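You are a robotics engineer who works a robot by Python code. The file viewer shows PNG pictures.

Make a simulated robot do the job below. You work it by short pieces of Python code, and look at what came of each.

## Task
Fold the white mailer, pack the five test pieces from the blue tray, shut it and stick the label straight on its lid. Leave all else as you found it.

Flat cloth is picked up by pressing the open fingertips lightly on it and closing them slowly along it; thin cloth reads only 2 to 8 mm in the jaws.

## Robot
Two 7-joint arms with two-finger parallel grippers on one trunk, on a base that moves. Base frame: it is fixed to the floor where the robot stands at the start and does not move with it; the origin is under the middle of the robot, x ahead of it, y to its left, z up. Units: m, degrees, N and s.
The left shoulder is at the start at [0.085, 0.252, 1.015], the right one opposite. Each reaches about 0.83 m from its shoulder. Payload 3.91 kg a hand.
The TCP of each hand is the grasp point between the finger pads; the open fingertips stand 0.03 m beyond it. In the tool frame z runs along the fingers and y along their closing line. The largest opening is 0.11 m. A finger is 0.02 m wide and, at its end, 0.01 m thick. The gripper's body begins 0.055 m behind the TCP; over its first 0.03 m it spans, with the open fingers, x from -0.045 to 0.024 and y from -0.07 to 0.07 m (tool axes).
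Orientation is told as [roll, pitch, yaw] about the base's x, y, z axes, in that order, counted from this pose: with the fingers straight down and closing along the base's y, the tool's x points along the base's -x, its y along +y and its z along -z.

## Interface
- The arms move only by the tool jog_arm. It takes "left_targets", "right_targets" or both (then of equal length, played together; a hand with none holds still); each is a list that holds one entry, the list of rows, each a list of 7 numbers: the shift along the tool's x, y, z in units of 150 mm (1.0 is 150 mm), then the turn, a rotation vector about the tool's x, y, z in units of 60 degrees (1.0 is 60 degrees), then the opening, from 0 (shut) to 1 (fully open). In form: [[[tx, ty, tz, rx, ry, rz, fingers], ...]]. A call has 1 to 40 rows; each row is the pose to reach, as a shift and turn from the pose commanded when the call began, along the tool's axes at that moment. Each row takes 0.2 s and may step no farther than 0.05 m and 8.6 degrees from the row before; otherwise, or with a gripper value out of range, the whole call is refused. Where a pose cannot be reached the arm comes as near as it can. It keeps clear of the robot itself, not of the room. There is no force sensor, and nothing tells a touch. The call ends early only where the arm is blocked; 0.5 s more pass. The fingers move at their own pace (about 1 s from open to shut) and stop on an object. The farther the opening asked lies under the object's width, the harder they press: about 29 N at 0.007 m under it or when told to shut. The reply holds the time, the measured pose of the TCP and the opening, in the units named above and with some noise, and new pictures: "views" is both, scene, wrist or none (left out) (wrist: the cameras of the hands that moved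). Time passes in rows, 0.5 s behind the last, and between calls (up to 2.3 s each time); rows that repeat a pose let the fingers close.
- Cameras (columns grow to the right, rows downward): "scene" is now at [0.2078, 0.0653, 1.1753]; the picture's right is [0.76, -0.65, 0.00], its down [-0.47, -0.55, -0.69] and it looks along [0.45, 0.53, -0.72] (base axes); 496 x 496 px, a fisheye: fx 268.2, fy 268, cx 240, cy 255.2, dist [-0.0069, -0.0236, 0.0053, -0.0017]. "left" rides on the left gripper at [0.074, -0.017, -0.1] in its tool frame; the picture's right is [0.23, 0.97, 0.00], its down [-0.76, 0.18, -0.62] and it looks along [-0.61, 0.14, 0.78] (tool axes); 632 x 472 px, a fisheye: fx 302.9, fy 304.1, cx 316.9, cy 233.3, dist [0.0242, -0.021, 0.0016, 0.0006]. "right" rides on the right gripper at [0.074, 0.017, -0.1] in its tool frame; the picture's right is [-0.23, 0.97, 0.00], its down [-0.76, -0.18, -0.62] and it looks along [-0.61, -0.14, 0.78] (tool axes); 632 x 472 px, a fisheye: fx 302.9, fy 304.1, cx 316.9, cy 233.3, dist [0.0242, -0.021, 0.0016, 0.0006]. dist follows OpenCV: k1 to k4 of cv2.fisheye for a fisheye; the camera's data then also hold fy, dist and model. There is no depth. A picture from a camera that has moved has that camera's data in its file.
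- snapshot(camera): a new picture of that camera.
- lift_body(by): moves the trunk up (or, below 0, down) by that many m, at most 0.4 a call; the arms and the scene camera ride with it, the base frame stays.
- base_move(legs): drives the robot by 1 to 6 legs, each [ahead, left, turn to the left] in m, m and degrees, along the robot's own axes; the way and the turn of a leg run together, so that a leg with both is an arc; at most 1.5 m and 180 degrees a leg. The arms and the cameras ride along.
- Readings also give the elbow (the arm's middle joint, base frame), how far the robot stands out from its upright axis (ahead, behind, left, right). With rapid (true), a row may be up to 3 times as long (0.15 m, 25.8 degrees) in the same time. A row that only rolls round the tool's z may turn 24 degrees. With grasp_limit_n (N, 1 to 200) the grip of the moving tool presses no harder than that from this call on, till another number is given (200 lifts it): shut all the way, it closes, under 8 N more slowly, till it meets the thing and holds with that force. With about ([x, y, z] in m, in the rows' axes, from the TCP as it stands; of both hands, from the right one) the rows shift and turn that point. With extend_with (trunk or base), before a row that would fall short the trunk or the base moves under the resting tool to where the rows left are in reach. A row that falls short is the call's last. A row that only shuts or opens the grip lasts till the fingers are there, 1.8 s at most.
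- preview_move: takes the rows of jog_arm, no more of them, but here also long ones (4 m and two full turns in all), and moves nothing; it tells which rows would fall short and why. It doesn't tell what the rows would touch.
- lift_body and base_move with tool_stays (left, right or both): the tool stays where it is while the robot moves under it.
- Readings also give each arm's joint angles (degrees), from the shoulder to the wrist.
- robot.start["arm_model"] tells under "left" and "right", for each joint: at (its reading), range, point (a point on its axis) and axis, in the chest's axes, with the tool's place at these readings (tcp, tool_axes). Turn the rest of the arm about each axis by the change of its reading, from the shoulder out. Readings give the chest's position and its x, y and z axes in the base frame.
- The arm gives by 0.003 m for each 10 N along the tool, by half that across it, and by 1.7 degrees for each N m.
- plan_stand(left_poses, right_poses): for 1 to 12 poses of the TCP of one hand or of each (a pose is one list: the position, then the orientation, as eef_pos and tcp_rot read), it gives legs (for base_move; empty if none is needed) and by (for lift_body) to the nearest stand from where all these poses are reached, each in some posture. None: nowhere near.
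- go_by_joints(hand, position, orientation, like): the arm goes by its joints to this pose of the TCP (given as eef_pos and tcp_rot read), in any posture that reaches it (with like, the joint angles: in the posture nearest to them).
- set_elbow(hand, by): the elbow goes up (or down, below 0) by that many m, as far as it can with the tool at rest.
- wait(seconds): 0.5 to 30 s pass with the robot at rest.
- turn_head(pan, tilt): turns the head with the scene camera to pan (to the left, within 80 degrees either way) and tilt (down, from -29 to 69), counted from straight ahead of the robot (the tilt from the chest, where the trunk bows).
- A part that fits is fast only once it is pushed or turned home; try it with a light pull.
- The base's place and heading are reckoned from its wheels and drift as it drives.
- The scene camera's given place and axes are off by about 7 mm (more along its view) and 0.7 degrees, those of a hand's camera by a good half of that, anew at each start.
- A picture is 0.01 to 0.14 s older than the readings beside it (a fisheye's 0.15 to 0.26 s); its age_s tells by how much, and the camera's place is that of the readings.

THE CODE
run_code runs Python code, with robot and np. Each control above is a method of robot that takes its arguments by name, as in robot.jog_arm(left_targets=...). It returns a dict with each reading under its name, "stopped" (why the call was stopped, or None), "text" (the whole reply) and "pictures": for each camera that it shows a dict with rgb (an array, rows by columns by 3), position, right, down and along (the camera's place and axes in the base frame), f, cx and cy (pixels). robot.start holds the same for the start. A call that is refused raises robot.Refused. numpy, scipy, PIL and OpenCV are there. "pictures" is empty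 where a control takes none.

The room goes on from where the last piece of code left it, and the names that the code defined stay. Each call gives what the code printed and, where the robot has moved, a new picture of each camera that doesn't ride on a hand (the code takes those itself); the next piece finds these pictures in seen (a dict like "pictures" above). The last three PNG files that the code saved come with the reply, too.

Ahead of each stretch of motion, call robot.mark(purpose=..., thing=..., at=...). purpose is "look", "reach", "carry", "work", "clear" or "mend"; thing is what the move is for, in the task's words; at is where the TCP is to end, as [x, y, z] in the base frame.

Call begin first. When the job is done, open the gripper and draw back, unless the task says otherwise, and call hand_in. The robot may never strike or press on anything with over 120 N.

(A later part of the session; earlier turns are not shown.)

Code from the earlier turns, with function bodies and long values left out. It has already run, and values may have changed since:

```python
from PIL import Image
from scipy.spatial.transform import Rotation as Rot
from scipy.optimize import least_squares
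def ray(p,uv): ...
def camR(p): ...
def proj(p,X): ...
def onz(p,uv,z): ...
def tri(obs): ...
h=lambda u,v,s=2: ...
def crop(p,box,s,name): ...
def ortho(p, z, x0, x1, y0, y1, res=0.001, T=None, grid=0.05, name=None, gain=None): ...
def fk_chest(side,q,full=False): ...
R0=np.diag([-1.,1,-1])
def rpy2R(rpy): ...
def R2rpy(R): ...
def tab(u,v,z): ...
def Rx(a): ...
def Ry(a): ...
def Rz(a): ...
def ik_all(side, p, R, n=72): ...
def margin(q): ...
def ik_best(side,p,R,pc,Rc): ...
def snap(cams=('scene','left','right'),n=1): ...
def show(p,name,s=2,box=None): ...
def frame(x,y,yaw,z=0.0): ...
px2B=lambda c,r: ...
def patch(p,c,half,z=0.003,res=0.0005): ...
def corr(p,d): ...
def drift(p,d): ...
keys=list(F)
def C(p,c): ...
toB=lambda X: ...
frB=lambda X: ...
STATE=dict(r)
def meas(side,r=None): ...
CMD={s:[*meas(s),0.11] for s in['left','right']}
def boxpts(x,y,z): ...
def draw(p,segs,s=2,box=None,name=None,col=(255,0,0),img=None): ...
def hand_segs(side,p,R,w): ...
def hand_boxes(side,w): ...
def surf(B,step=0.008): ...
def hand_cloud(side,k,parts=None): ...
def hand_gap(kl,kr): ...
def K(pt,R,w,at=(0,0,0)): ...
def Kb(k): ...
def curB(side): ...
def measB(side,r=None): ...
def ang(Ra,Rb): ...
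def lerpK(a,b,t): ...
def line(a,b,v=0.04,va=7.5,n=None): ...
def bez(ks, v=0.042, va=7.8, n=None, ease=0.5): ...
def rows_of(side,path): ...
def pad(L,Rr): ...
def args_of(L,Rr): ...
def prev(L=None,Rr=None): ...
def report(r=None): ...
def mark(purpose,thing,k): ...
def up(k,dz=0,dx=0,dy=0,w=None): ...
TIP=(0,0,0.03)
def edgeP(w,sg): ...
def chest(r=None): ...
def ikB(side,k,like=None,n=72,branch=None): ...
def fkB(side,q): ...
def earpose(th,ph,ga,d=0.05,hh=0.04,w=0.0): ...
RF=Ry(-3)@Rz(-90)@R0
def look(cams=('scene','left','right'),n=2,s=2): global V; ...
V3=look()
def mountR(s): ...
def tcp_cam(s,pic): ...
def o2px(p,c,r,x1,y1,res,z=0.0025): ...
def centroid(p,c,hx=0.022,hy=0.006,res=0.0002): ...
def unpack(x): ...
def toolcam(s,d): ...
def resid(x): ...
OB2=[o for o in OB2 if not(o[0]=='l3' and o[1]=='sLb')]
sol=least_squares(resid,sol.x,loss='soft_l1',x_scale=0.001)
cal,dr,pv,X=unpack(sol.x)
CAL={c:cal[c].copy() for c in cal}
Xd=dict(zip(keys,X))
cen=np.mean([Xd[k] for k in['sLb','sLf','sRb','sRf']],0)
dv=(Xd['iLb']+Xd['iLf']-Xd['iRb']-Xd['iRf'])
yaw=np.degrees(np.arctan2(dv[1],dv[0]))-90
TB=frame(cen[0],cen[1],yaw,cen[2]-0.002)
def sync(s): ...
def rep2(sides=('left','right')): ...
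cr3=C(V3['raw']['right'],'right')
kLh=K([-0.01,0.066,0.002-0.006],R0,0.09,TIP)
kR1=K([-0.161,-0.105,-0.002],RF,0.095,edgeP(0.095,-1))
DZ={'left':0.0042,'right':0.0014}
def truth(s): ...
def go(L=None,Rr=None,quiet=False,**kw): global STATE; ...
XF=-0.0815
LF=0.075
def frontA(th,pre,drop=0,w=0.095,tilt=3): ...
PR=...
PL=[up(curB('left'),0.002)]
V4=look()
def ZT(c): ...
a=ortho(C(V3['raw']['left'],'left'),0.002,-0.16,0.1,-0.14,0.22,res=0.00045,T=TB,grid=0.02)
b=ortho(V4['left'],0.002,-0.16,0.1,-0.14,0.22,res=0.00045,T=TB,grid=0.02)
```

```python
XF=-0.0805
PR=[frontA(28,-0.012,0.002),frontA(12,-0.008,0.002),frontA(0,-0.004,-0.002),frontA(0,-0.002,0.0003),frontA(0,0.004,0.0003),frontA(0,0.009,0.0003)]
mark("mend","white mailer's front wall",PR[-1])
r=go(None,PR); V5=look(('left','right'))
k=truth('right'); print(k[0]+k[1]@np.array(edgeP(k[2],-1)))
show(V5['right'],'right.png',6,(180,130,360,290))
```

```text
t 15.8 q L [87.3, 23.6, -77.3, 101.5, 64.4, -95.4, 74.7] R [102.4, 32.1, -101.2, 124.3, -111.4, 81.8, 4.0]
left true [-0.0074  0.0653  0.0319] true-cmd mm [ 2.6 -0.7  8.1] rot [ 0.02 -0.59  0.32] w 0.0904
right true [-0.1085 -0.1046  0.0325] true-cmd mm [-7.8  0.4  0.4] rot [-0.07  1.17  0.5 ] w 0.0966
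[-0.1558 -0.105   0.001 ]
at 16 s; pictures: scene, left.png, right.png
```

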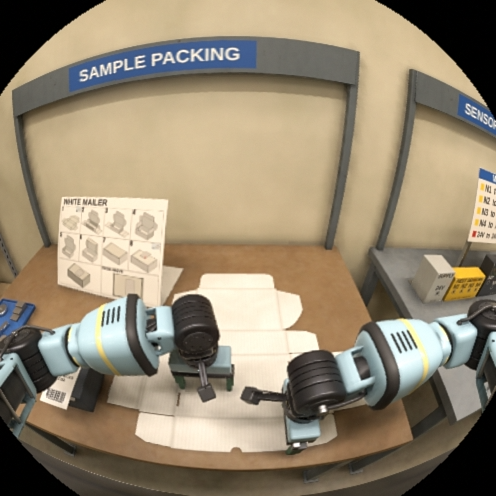

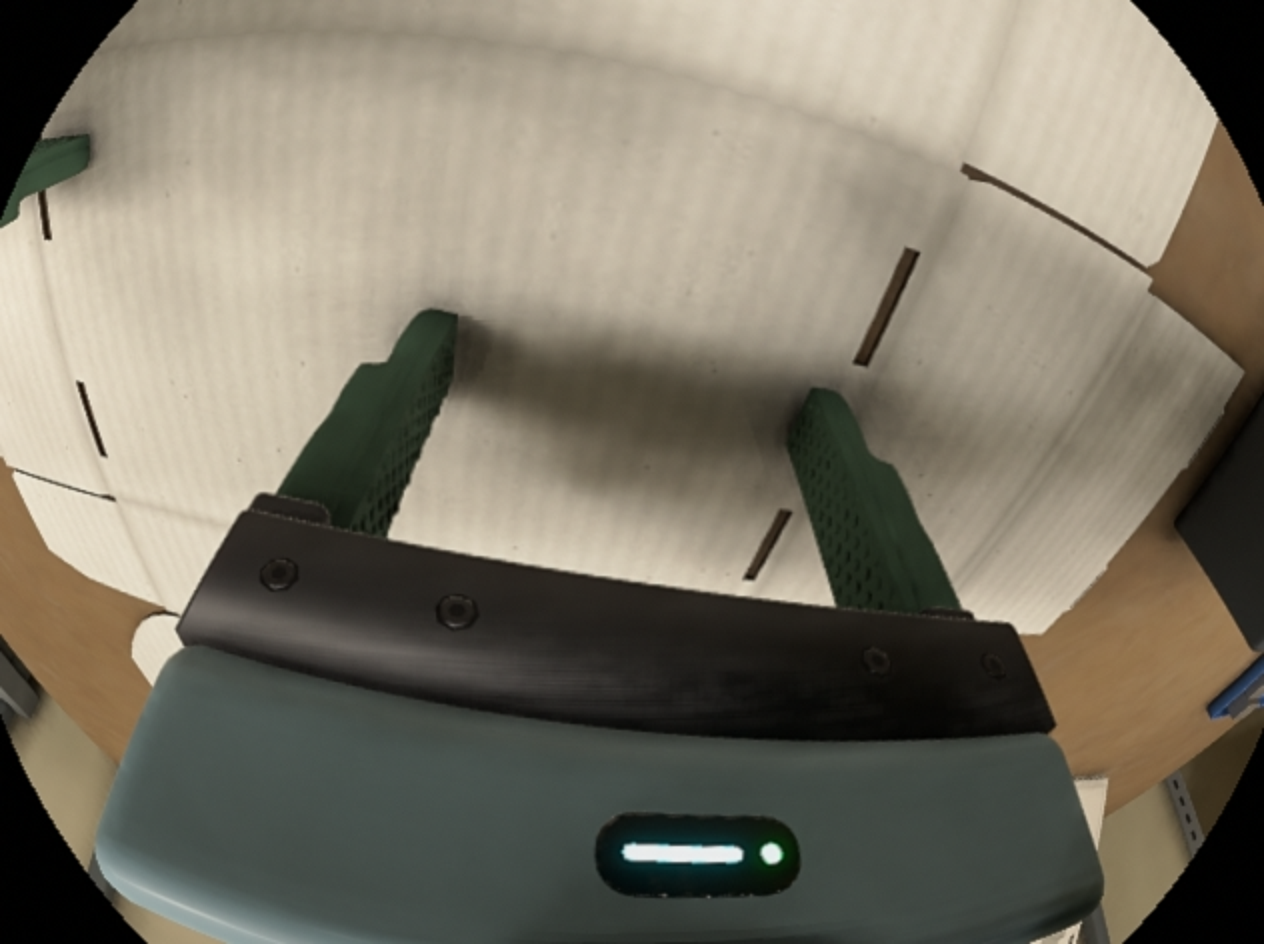

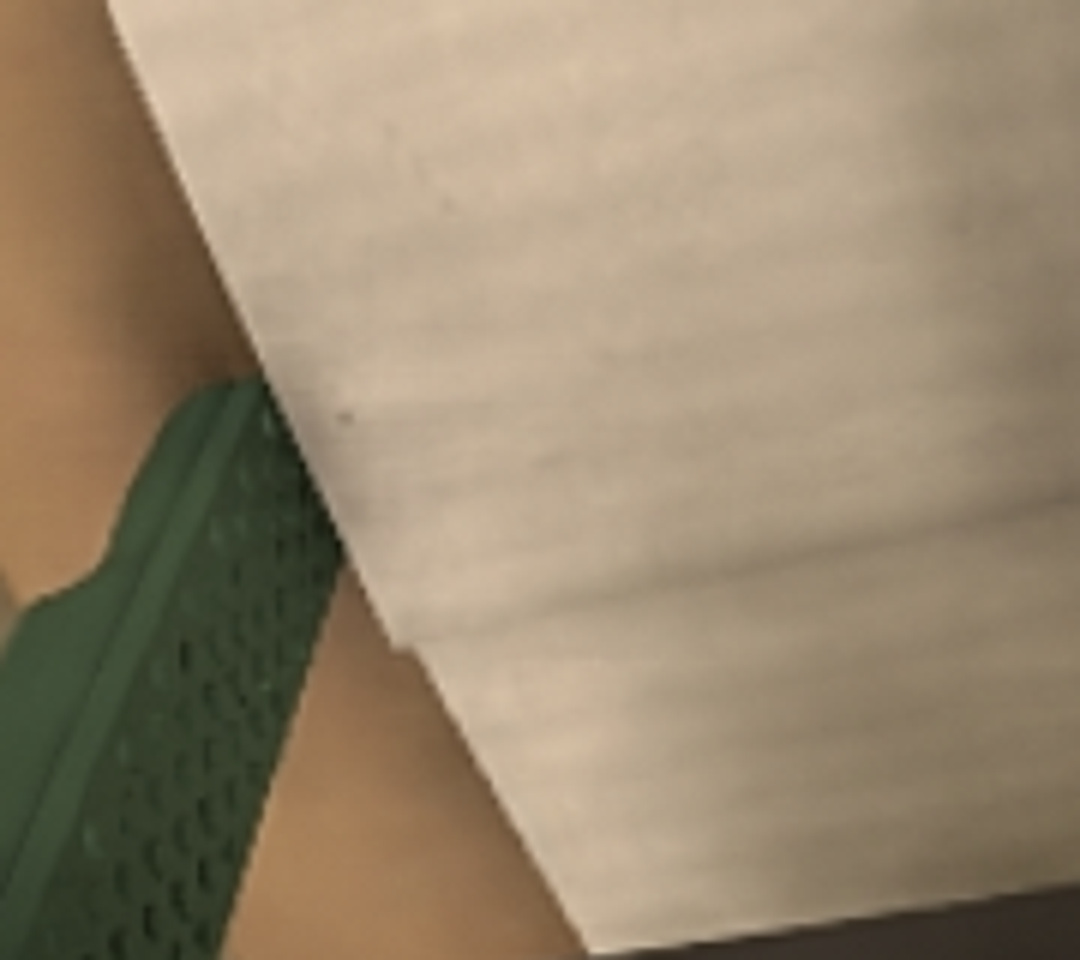

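```python
def frontP(th,pre,s,tilt,w):
    t=np.radians(th)
    return K([XF-LF*np.cos(t)+pre,-0.105,0.0007+LF*np.sin(t)],Ry(-tilt)@Rz(-90)@R0,w,(0,-w/2,0.03-s))
PR=[frontP(*a) for a in [(4,.009,.001,4,.095),(11,.009,.001,8,.095),(19,.009,.001,12,.095),(28,.009,.0015,16,.09),(38,.009,.002,18,.08),(48,.008,.004,18,.066),(58,.006,.011,16,.05),(68,.004,.019,12,.034),(78,.003,.027,7,.019),(86,.002,.033,2,.008),(92,.001,.035,-2,.003)]]
PR+=[frontP(t,0.001,0.035,90-t,0.001) for t in(99,106,112,115,115)]
rel=[frontP(109,-0.004,0.035,-19,0.016),frontP(101,-0.010,0.035,-12,0.034),frontP(94,-0.018,0.035,-5,0.052),K([XF-0.005,-0.105,0.041],Rz(-90)@R0,0.07,TIP)]
PR+=rel
prev(None,PR)
mark("work","white mailer's front wall",PR[15])
r=go(None,PR); V6=look()
```

```text
rows 20 min hand gap 0.023 at 14
every row is in reach
t 20.4 q L [87.1, 23.5, -77.4, 101.3, 64.4, -95.2, 74.7] R [106.4, 32.3, -97.7, 121.6, -103.0, 83.4, -0.1]
left true [-0.0072  0.0652  0.0318] true-cmd mm [ 2.8 -0.8  8. ] rot [ 0.02 -0.44  0.38] w 0.0899
right true [-0.0863 -0.1039  0.0693] true-cmd mm [-0.8  1.1 -1.7] rot [0.16 0.12 0.29] w 0.07
at 20 s; pictures: scene, scene.png, left.png, right.png
```

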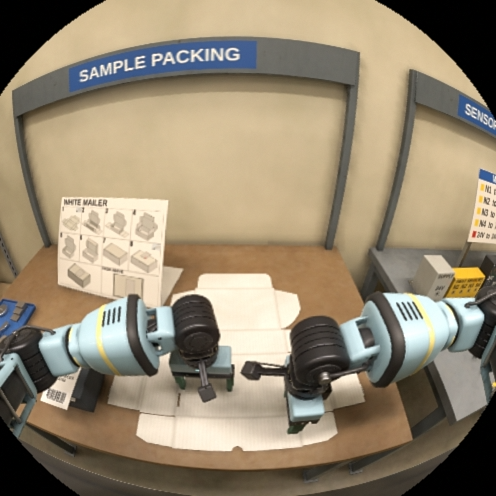

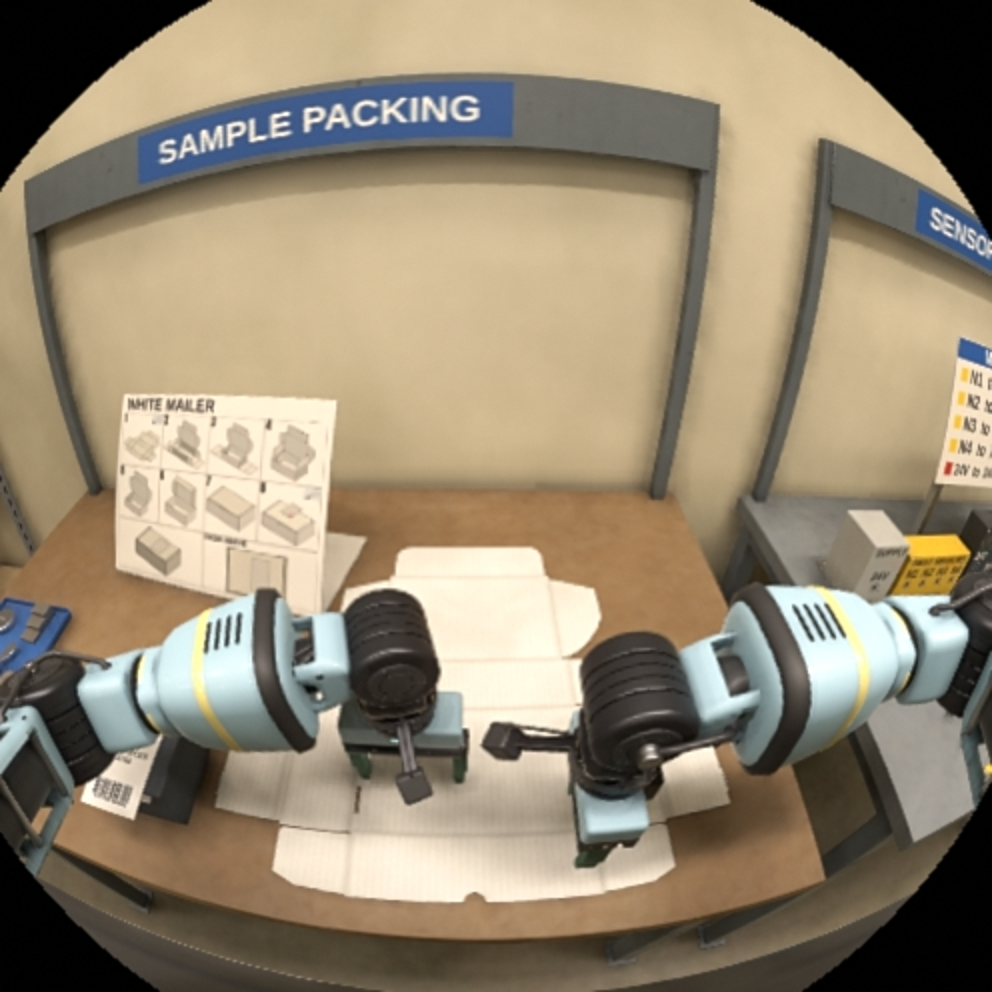

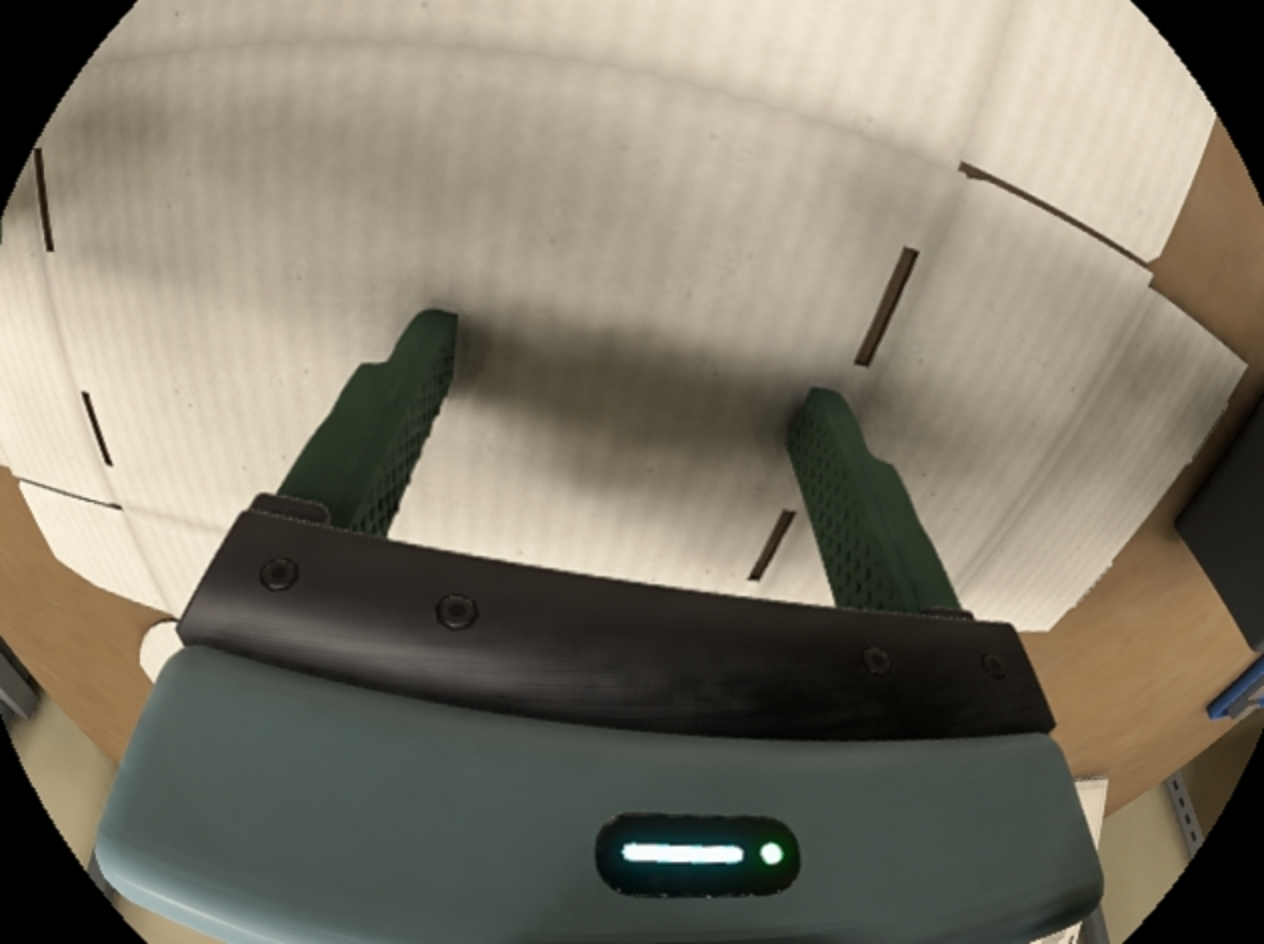

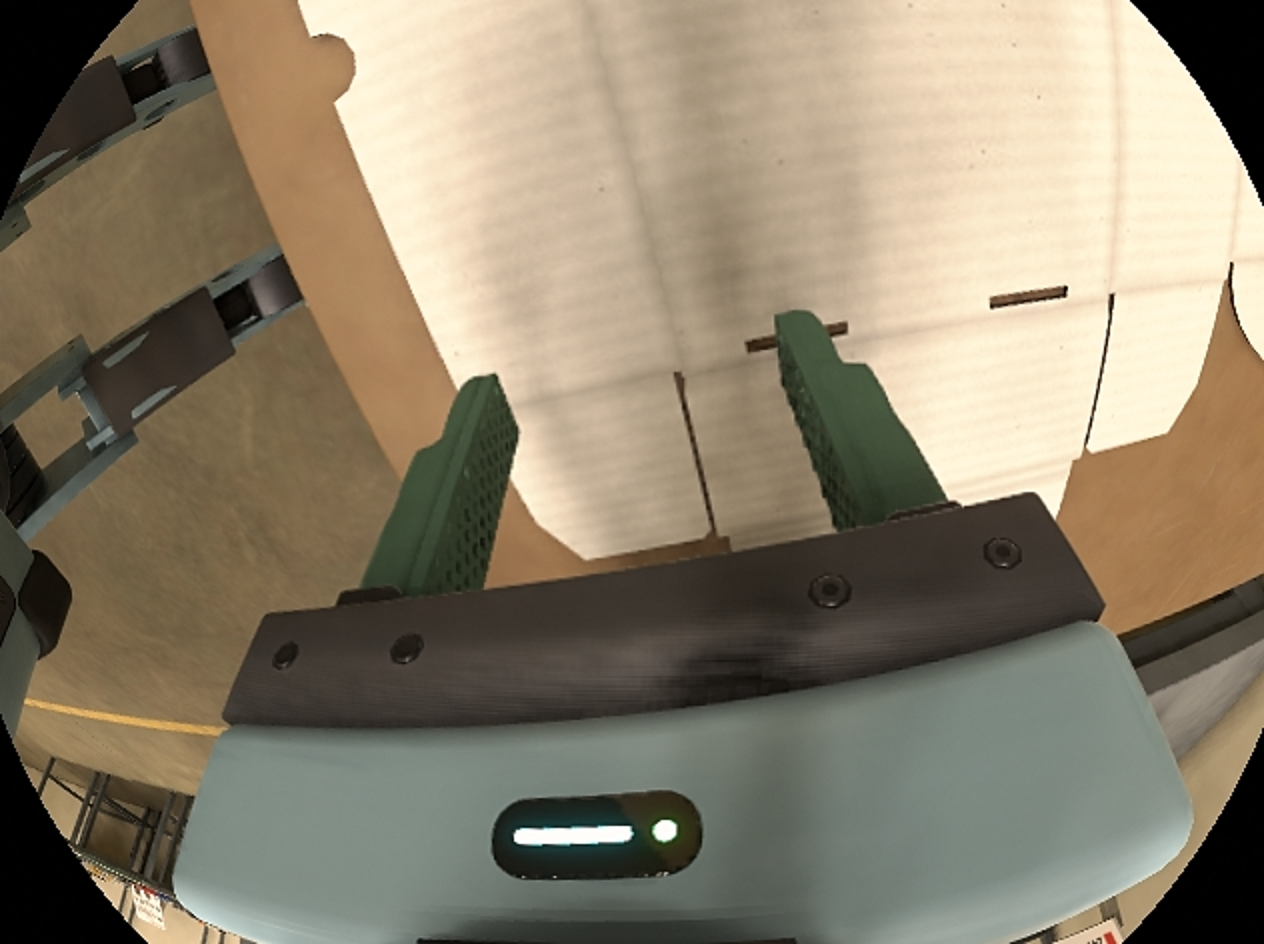

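```python
TH=0.002
def hinge(pt,axis,a):
    T=np.eye(4); R=Rot.from_rotvec(np.array(axis,float)*np.radians(a)).as_matrix(); pt=np.array(pt,float); T[:3,:3]=R; T[:3,3]=pt-R@pt; return T
A0=dict(x=0,y=0,yaw=0,F=0,B=0,lid=0,tuck=0,eFL=0,eFR=0,eBL=0,eBR=0,aL=0,bL=0,cL=0,aR=0,bR=0,cR=0,dL=0,dR=0)
def panels(A):
    zc=0.001; T0=frame(A['x'],A['y'],A['yaw']); Pn={}
    Pn['base']=(T0,[(-.0815,-.128),(.0815,-.128),(.0815,.128),(-.0815,.128)])
    TF=T0@hinge([-.0815,0,zc],[0,1,0],A['F']); TBk=T0@hinge([.0815,0,zc],[0,-1,0],A['B'])
    Pn['F']=(TF,[(-.0815,-.1253),(-.1567,-.1253),(-.1567,-.0105),(-.1495,-.0074),(-.1462,0),(-.1495,.0074),(-.1567,.0105),(-.1567,.1253),(-.0815,.1253)])
    Pn['B']=(TBk,[(.0815,-.1253),(.157,-.1253),(.157,.1253),(.0815,.1253)])
    TL=TBk@hinge([.157,0,zc],[0,-1,0],A['lid']); Pn['lid']=(TL,[(.157,-.118),(.315,-.118),(.315,.118),(.157,.118)])
    Pn['tuck']=(TL@hinge([.315,0,zc],[0,-1,0],A['tuck']),[(.315,-.114),(.37,-.112),(.384,-.098),(.384,.098),(.37,.112),(.315,.114)])
    for s,n in((1,'L'),(-1,'R')):
        ear=[(.0845,.1253),(.0845,.1995),(.088,.2032),(.139,.2032),(.1515,.179),(.1555,.1253)]
        Pn['eF'+n]=(TF@hinge([0,s*.1253,zc],[s,0,0],A['eF'+n]),[(-x,s*y) for x,y in ear])
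        Pn['eB'+n]=(TBk@hinge([0,s*.1253,zc],[s,0,0],A['eB'+n]),[(x,s*y) for x,y in ear])
        Ta=T0@hinge([0,s*.128,zc],[s,0,0],A['a'+n]); Tb=Ta@hinge([0,s*.2045,zc],[s,0,0],A['b'+n]); Tc=Tb@hinge([0,s*.2115,zc],[s,0,0],A['c'+n])
        Pn['a'+n]=(Ta,[(x,s*y) for x,y in[(-.083,.128),(-.083,.2045),(.083,.2045),(.083,.128)]])
        Pn['b'+n]=(Tb,[(x,s*y) for x,y in[(-.0787,.2045),(-.0785,.2115),(.0785,.2115),(.0787,.2045)]])
        Pn['c'+n]=(Tc,[(x,s*y) for x,y in[(-.0785,.2115),(-.0757,.284),(-.059,.284),(-.058,.2865),(-.029,.2865),(-.028,.284),(.028,.284),(.029,.2865),(.058,.2865),(.059,.284),(.0757,.284),(.0785,.2115)]])
        Pn['d'+n]=(TL@hinge([0,s*.118,zc],[s,0,0],A['d'+n]),[(x,s*y) for x,y in[(.159,.118),(.163,.135),(.174,.151),(.196,.168),(.2255,.184),(.287,.184),(.309,.118)]])
        for sx in(1,-1): Pn['slot'+n+str(sx)]=(T0,[(sx*x,s*y) for x,y in[(.0267,.120),(.06,.120),(.06,.1245),(.0267,.1245)]])
    return Pn
def pp(A,name,xy,z=0.002):
    T=panels(A)[name][0]; return T[:3,:3]@np.array([xy[0],xy[1],z])+T[:3,3]
def box_segs(A,only=None,z=0.002):
    S=[]
    for n,(T,pts) in panels(A).items():
        if only and n not in only: continue
        W=frB(np.array([[x,y,z] for x,y in pts])@T[:3,:3].T+T[:3,3]); S+=[(W[i],W[(i+1)%len(W)]) for i in range(len(W))]
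    return S
def overlay(A,V_,cams=('scene','left','right'),only=None):
    for c in cams:
        if c=='scene': draw(V_[c],box_segs(A,only),4,(80,180,420,480),c+'.png')
        else: draw(V_[c],box_segs(A,only),2,None,c+'.png')
def fitA(A,free,obs):
    # obs: (picture,panel,(x,y[,z]),(u,v))
    def f(x):
        B=dict(A); B.update(zip(free,x)); Pn=panels(B); r=[]
        for p,n,xy,uv in obs:
            T=Pn[n][0]; W=T[:3,:3]@np.array([xy[0],xy[1],xy[2] if len(xy)>2 else 0.002])+T[:3,3]; r+=list(proj(p,frB(W))[0]-np.array(uv))
        return np.array(r)
    s=least_squares(f,[A[k] for k in free],x_scale=[0.001 if k in'xy' else 1 for k in free]); B=dict(A); B.update(zip(free,s.x))
    print({k:round(float(B[k]),4) for k in free},'res',np.round(s.fun,1)); return B
R_,L_=V6['right'],V6['left']
A=fitA(A0,['x','y','yaw','F'],[(R_,'base',(.0433,-.1222),h(1028,297)),(R_,'base',(-.0433,-.1222),h(797,336)),(R_,'base',(.0835,-.126),h(1112,294)),(R_,'base',(-.0835,-.126),h(679,373)),
  (R_,'F',(-.1567,-.0105),h(334,103)),(R_,'F',(-.1567,.0105),h(311,37)),(R_,'eFR',(-.139,-.2032),h(587,560)),(R_,'eFR',(-.1515,-.179),h(539,525)),
  (L_,'base',(-.0433,.1222),h(886,307)),(L_,'base',(.0433,.1222),h(772,545)),(L_,'base',(.0433,-.1222),h(97,429)),(L_,'base',(-.0433,-.1222),h(44,200))])
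overlay(A,V6)
```

```text
{'x': 0.0028, 'y': 0.0006, 'yaw': 1.3673, 'F': 0.6196} res [ 2.9  0.6  1.8  1.   2.2  1.   0.8 -0.2  0.5 -2.9  0.6 -1.3 -0.2  1.  -0.3  0.7  0.5 -2.5 -0.  -0.9 -0.4 -2.1 -0.1 -2.9]
at 20 s; pictures: scene.png, left.png, right.png
```

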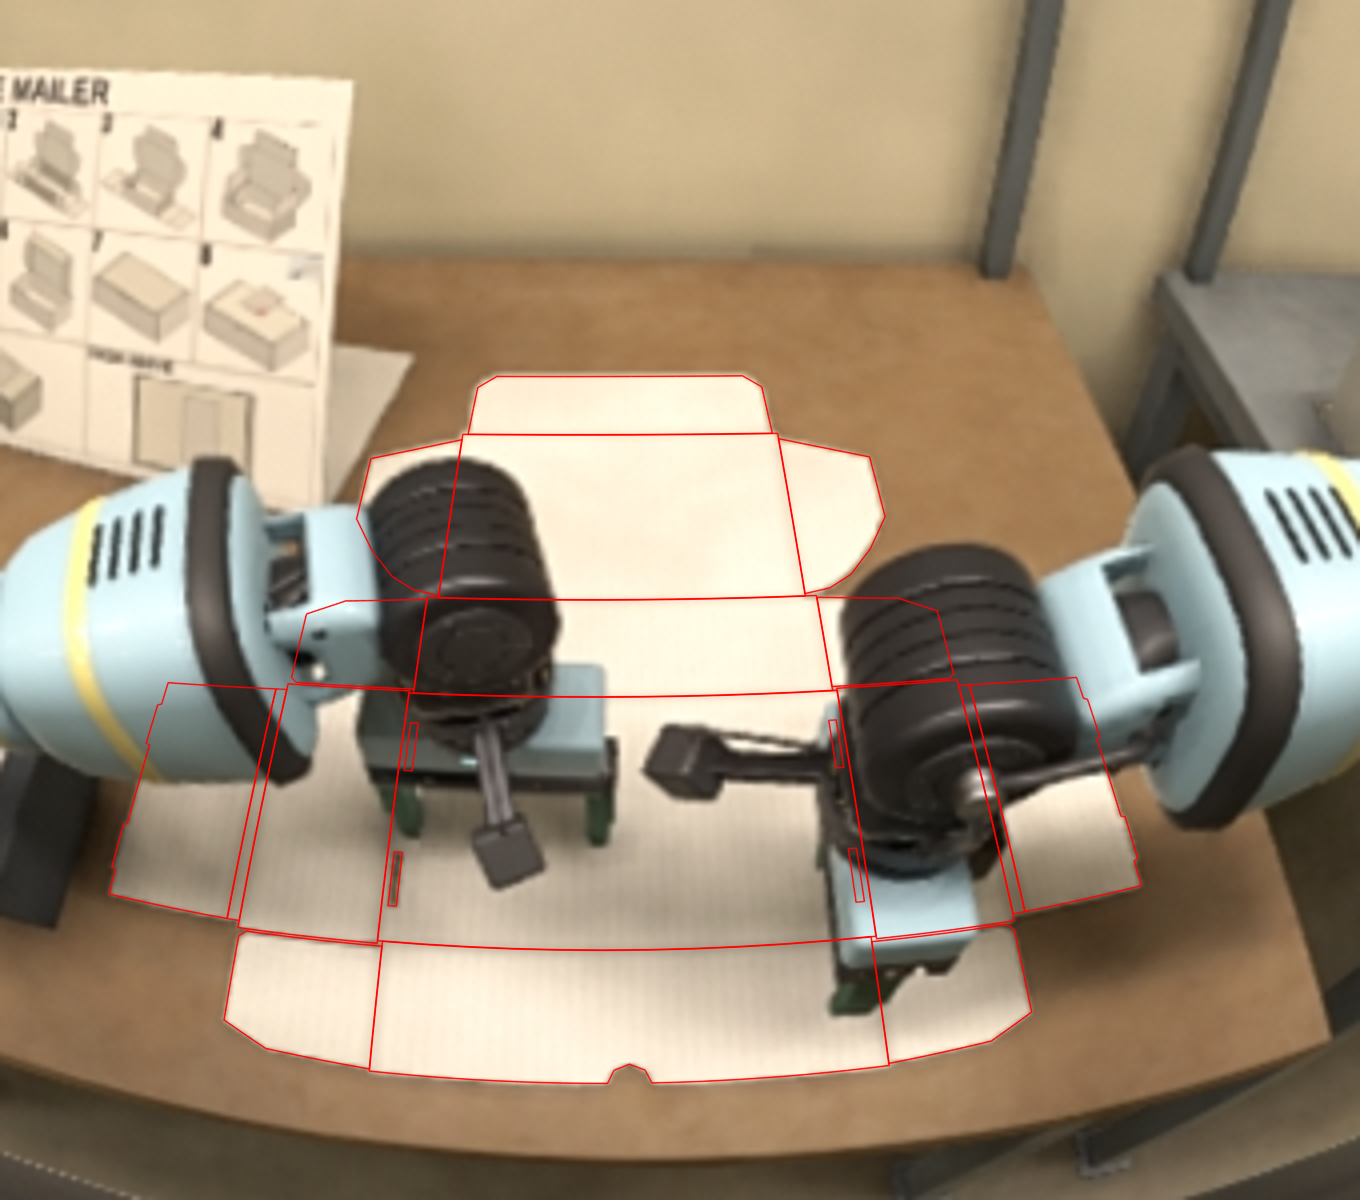

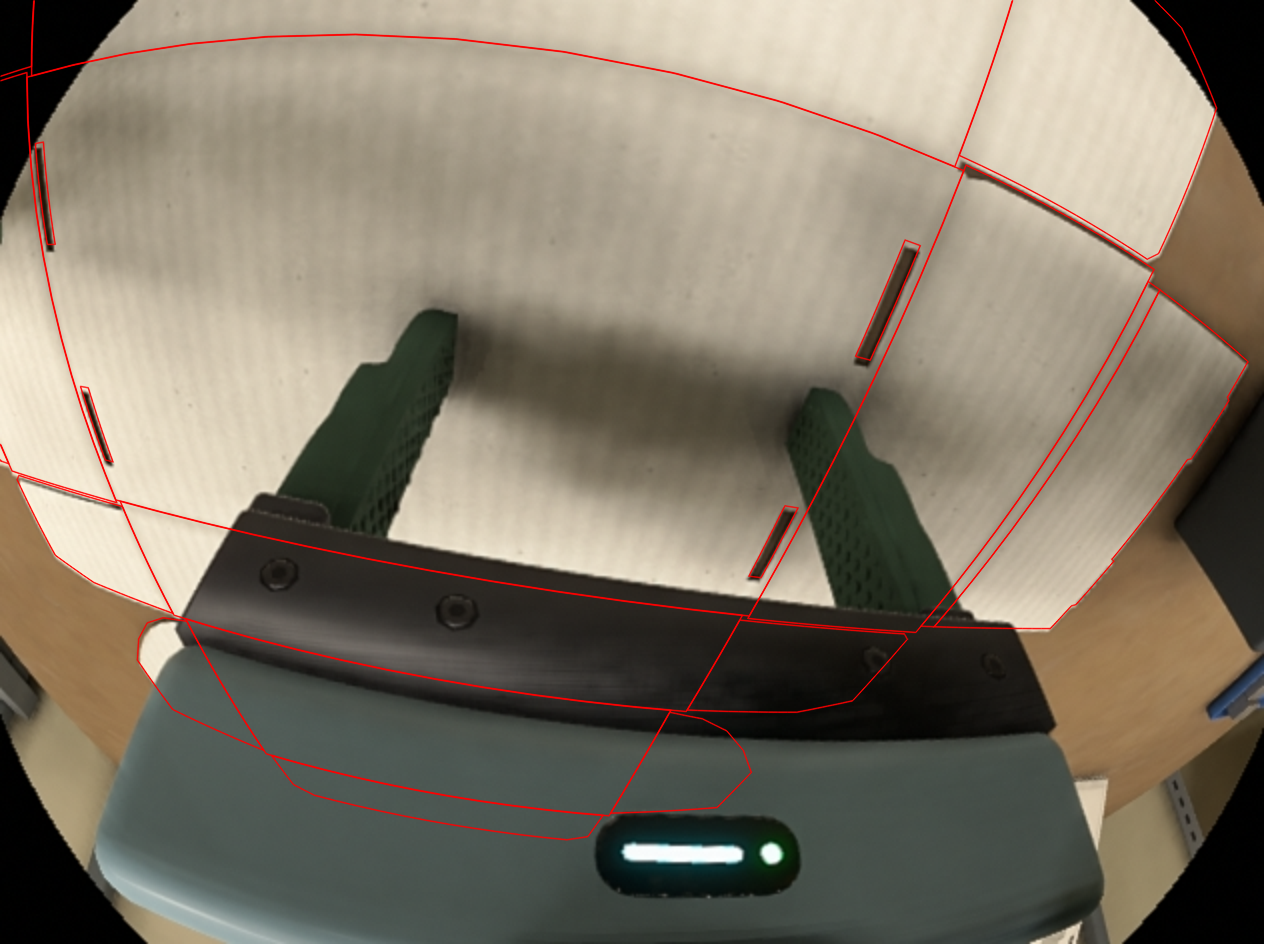

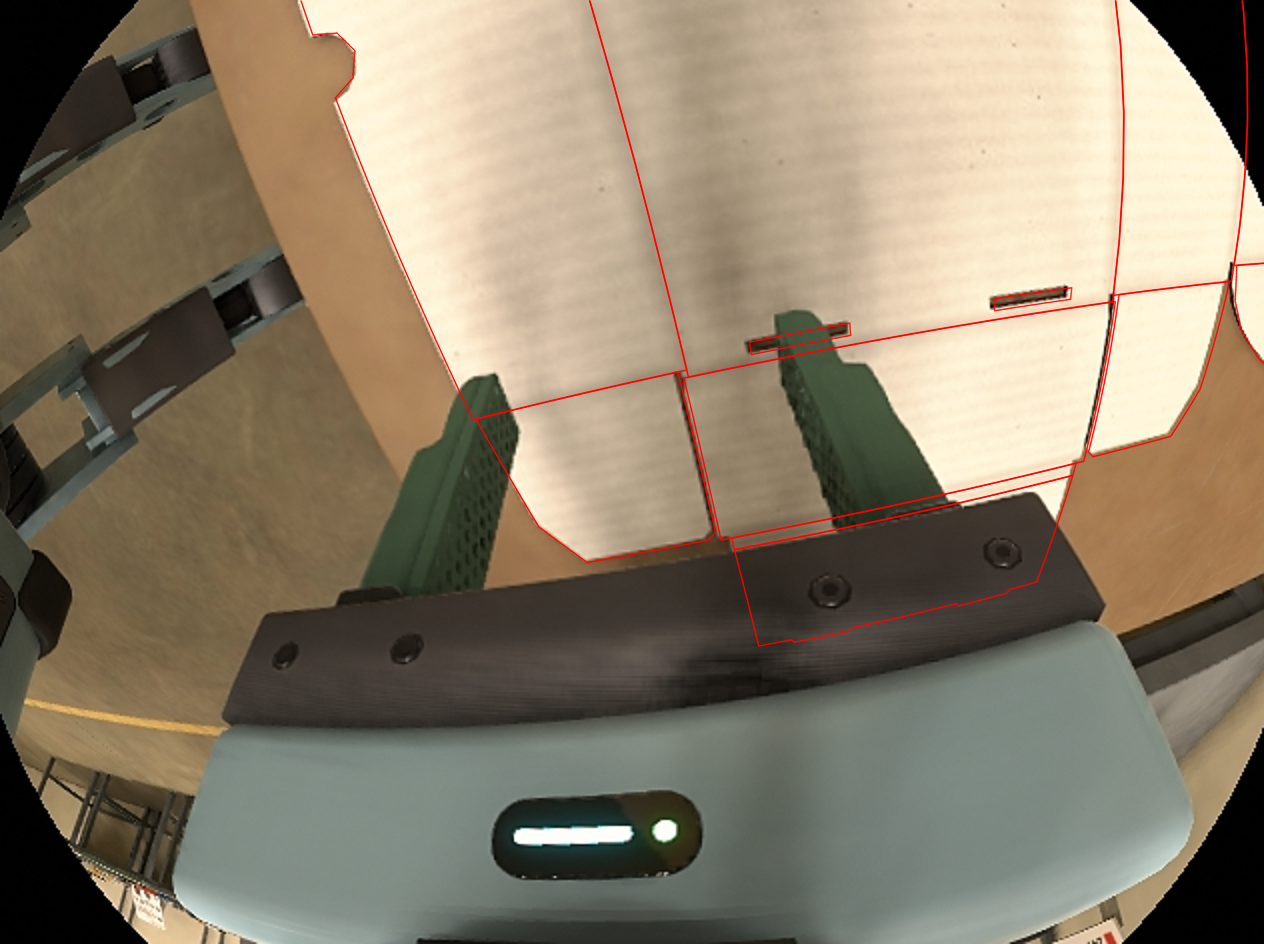

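```python
def rebase(A):
    global TB
    TB=TB@frame(A['x'],A['y'],A['yaw']); B=dict(A); B['x']=B['y']=B['yaw']=0; return B
A=rebase(A); sync('right'); XF=-0.0825
c0=curB('right')
PR=[K([-0.135,-0.105,0.032],RF,0.085,edgeP(0.085,-1)),K([-0.158,-0.105,0.018],RF,0.1,edgeP(0.1,-1)),K([-0.163,-0.105,0.006],RF,0.1,edgeP(0.1,-1)),K([-0.162,-0.105,0.0008],RF,0.1,edgeP(0.1,-1))]
mark("mend","white mailer's front wall",PR[-1])
r=go(None,PR)
k=truth('right'); print(k[0]+k[1]@np.array(edgeP(k[2],-1)))
r=go(None,[up(PR[-1],w=0.0)],grasp_limit_n=4)
k=truth('right'); print(k[0]+k[1]@np.array(edgeP(k[2],-1)))
V7=look(('left','right')); overlay(A,V7,('left','right'))
```

```text
t 21.5 q L [87.1, 23.5, -77.4, 101.3, 64.4, -95.2, 74.7] R [103.2, 32.5, -102.7, 125.3, -112.5, 80.8, 4.3]
left true [-0.0085  0.0648  0.0318] true-cmd mm [ 2.8 -0.9  8. ] rot [ 0.01 -0.45  0.38] w 0.0899
right true [-0.1138 -0.1043  0.0336] true-cmd mm [-0.2  0.7  0.2] rot [-0.04  0.16 -0.22] w 0.1
[-0.1623 -0.1042  0.0011]
t 26.7 q L [87.1, 23.5, -77.4, 101.3, 64.3, -95.2, 74.8] R [103.1, 32.4, -102.7, 125.3, -112.3, 81.0, 4.0]
left true [-0.0084  0.0669  0.0307] true-cmd mm [2.8 1.3 6.9] rot [-0.06 -0.46  0.4 ] w 0.0899
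right true [-0.1164 -0.1045  0.0334] true-cmd mm [-2.8  0.5 -0. ] rot [-0.22  0.48  0.28] w 0.0816
[-0.1559 -0.1049  0.0016]
at 27 s; pictures: scene, left.png, right.png
```

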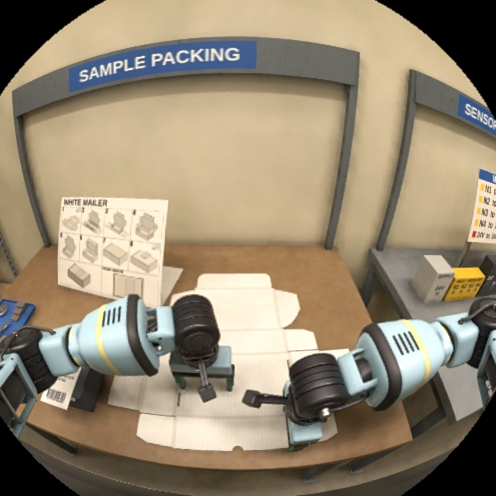

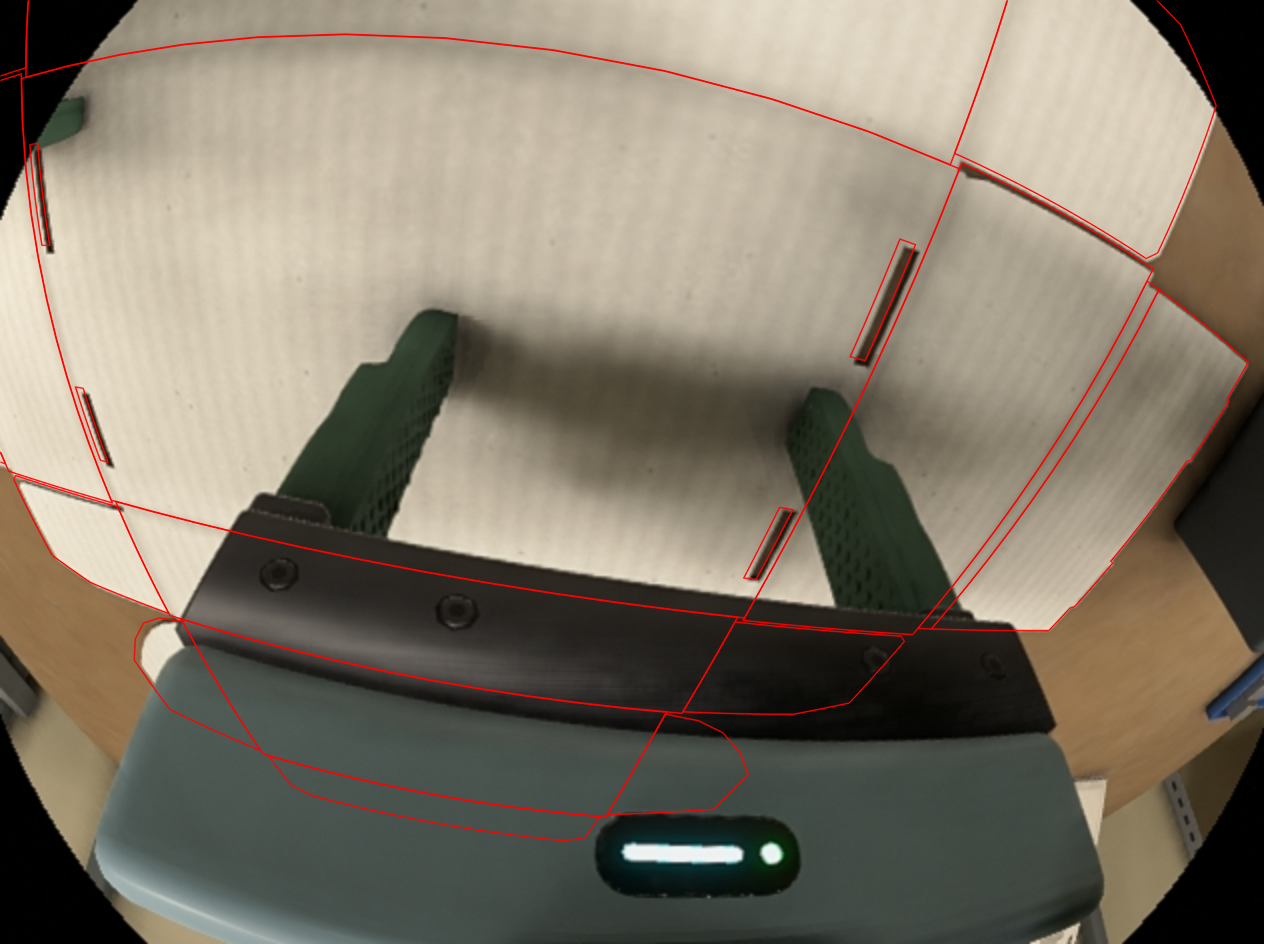

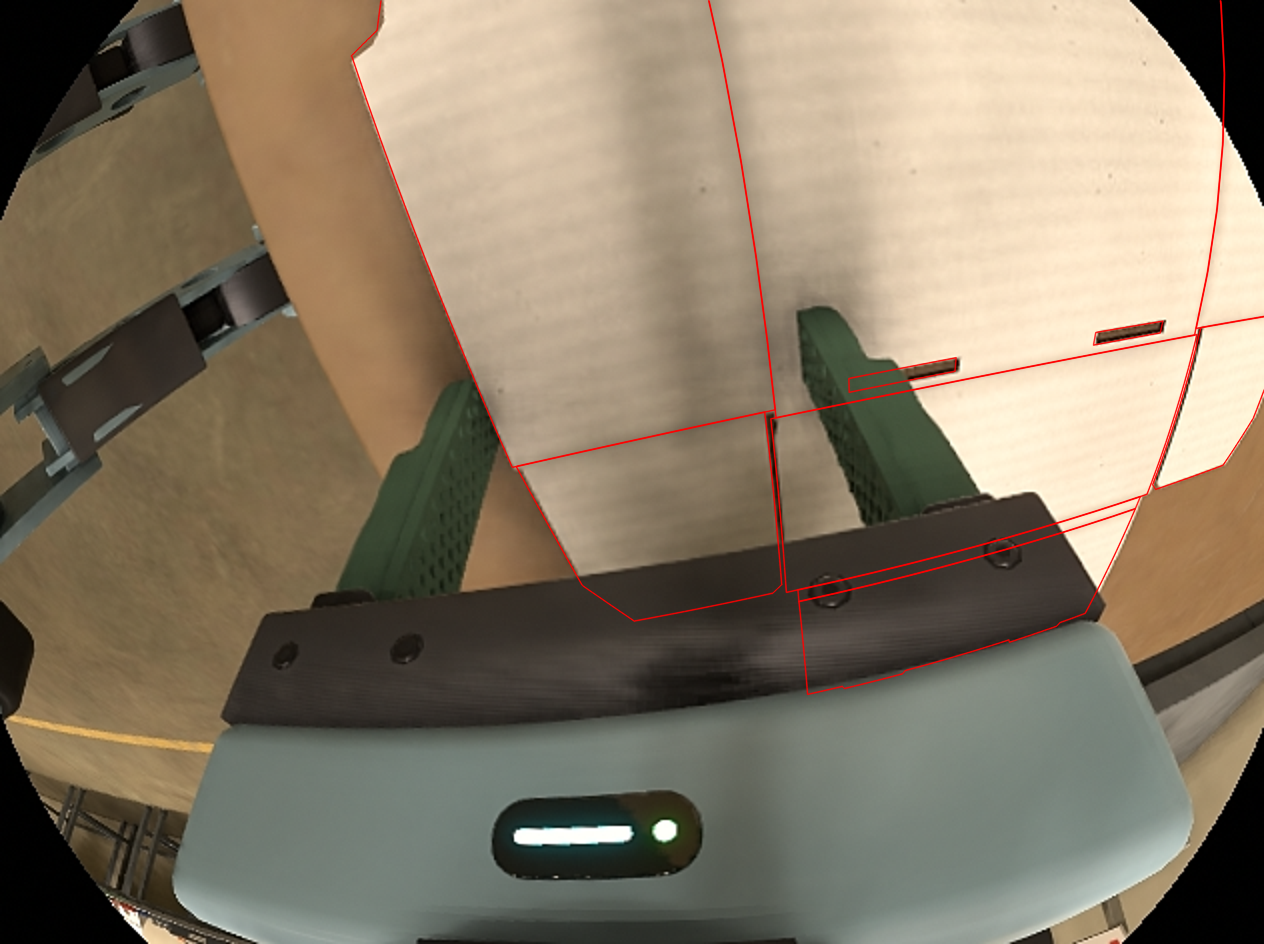

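```python
W0=0.0816
def frontQ(th,tilt,pre=0.004,s=0.0,w=W0,wc=0.0):
    t=np.radians(th)
    k=K([-0.1567+LF*(1-np.cos(t))+pre,-0.105,0.0013+LF*np.sin(t)],Ry(-tilt)@Rz(-90)@R0,w,(0,-w/2,0.03-s)); return (k[0],k[1],wc)
PR=[frontQ(*a) for a in[(2,3),(6,3.5),(11,4.5),(16,6),(20,7)]]
mark("work","white mailer's front wall",PR[-1])
r=go(None,PR)
k=truth('right'); print(k[0]+k[1]@np.array(edgeP(k[2],-1)))
V8=look(('left','right')); overlay(A,V8,('left','right'))
```

```text
t 28.7 q L [87.1, 23.4, -77.4, 101.3, 64.3, -95.2, 74.9] R [105.7, 32.8, -101.1, 129.4, -114.0, 83.8, 7.6]
left true [-0.0083  0.0664  0.0307] true-cmd mm [3.  0.7 6.9] rot [-0.06 -0.42  0.52] w 0.0899
right true [-0.1129 -0.105   0.0597] true-cmd mm [-1.6  0.  -2. ] rot [-0.31 -0.27 -0.26] w 0.0703
[-0.1441 -0.1049  0.0256]
at 29 s; pictures: scene, left.png, right.png
```

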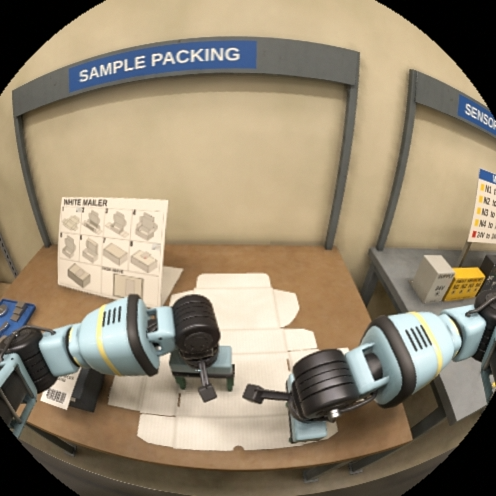

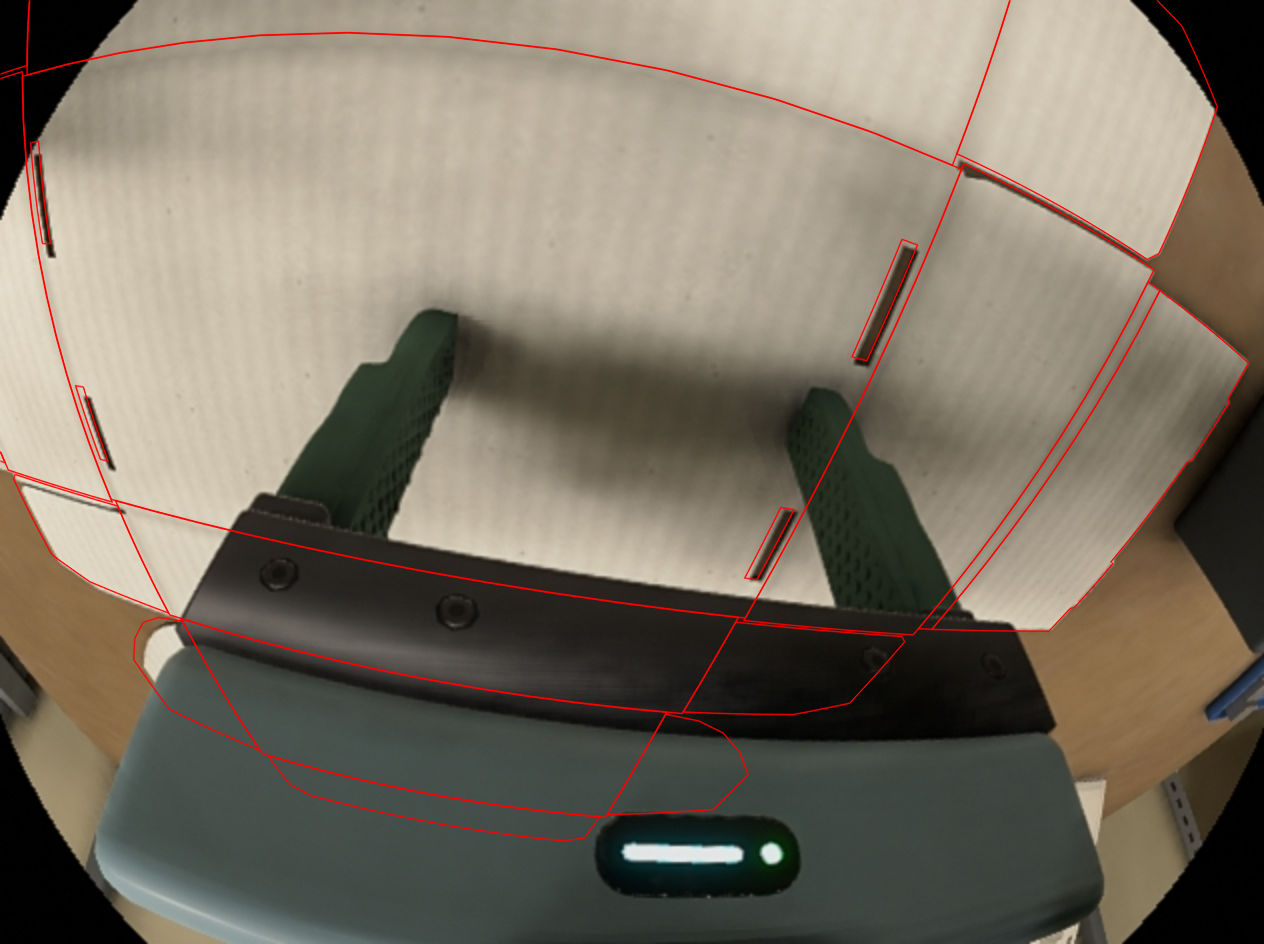

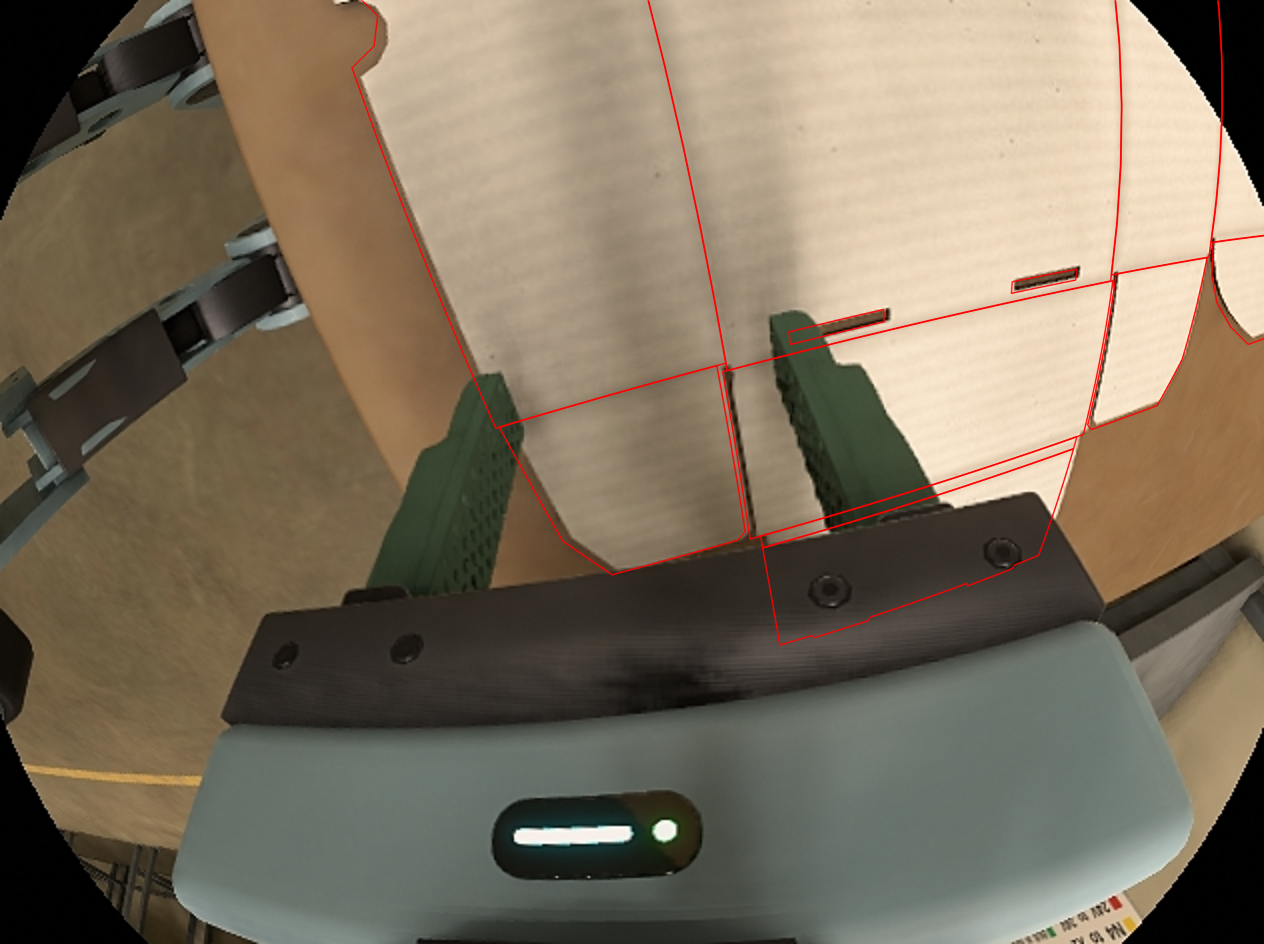

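```python
Vn=snap(('right',))['right']; print(Vn['age_s'])
def padsegs(s,w):
    S=[]
    for sg in(1,-1):
        for z in(0.03,0.028,0.026):
            S.append((np.array([-0.009,sg*w/2,z]),np.array([0.009,sg*w/2,z])))
    return S
ims=[]
for pic,w,box in[(V3['right'],0.095,(205,180,255,235)),(V5['right'],0.0966,(205,180,255,235)),(V7['right'],0.0816,(215,177,265,232)),(C(Vn,'right'),0.0703,(220,175,270,230))]:
    tc=toolcam('right',CAL['right']); tc['rgb']=pic['rgb']
    ims.append(draw(tc,padsegs('right',w),8,box))
Image.fromarray(np.hstack(ims)).save('a.png'); show(Vn,'b.png',1)
```

```text
0.171
at 31 s; pictures: a.png, b.png
```

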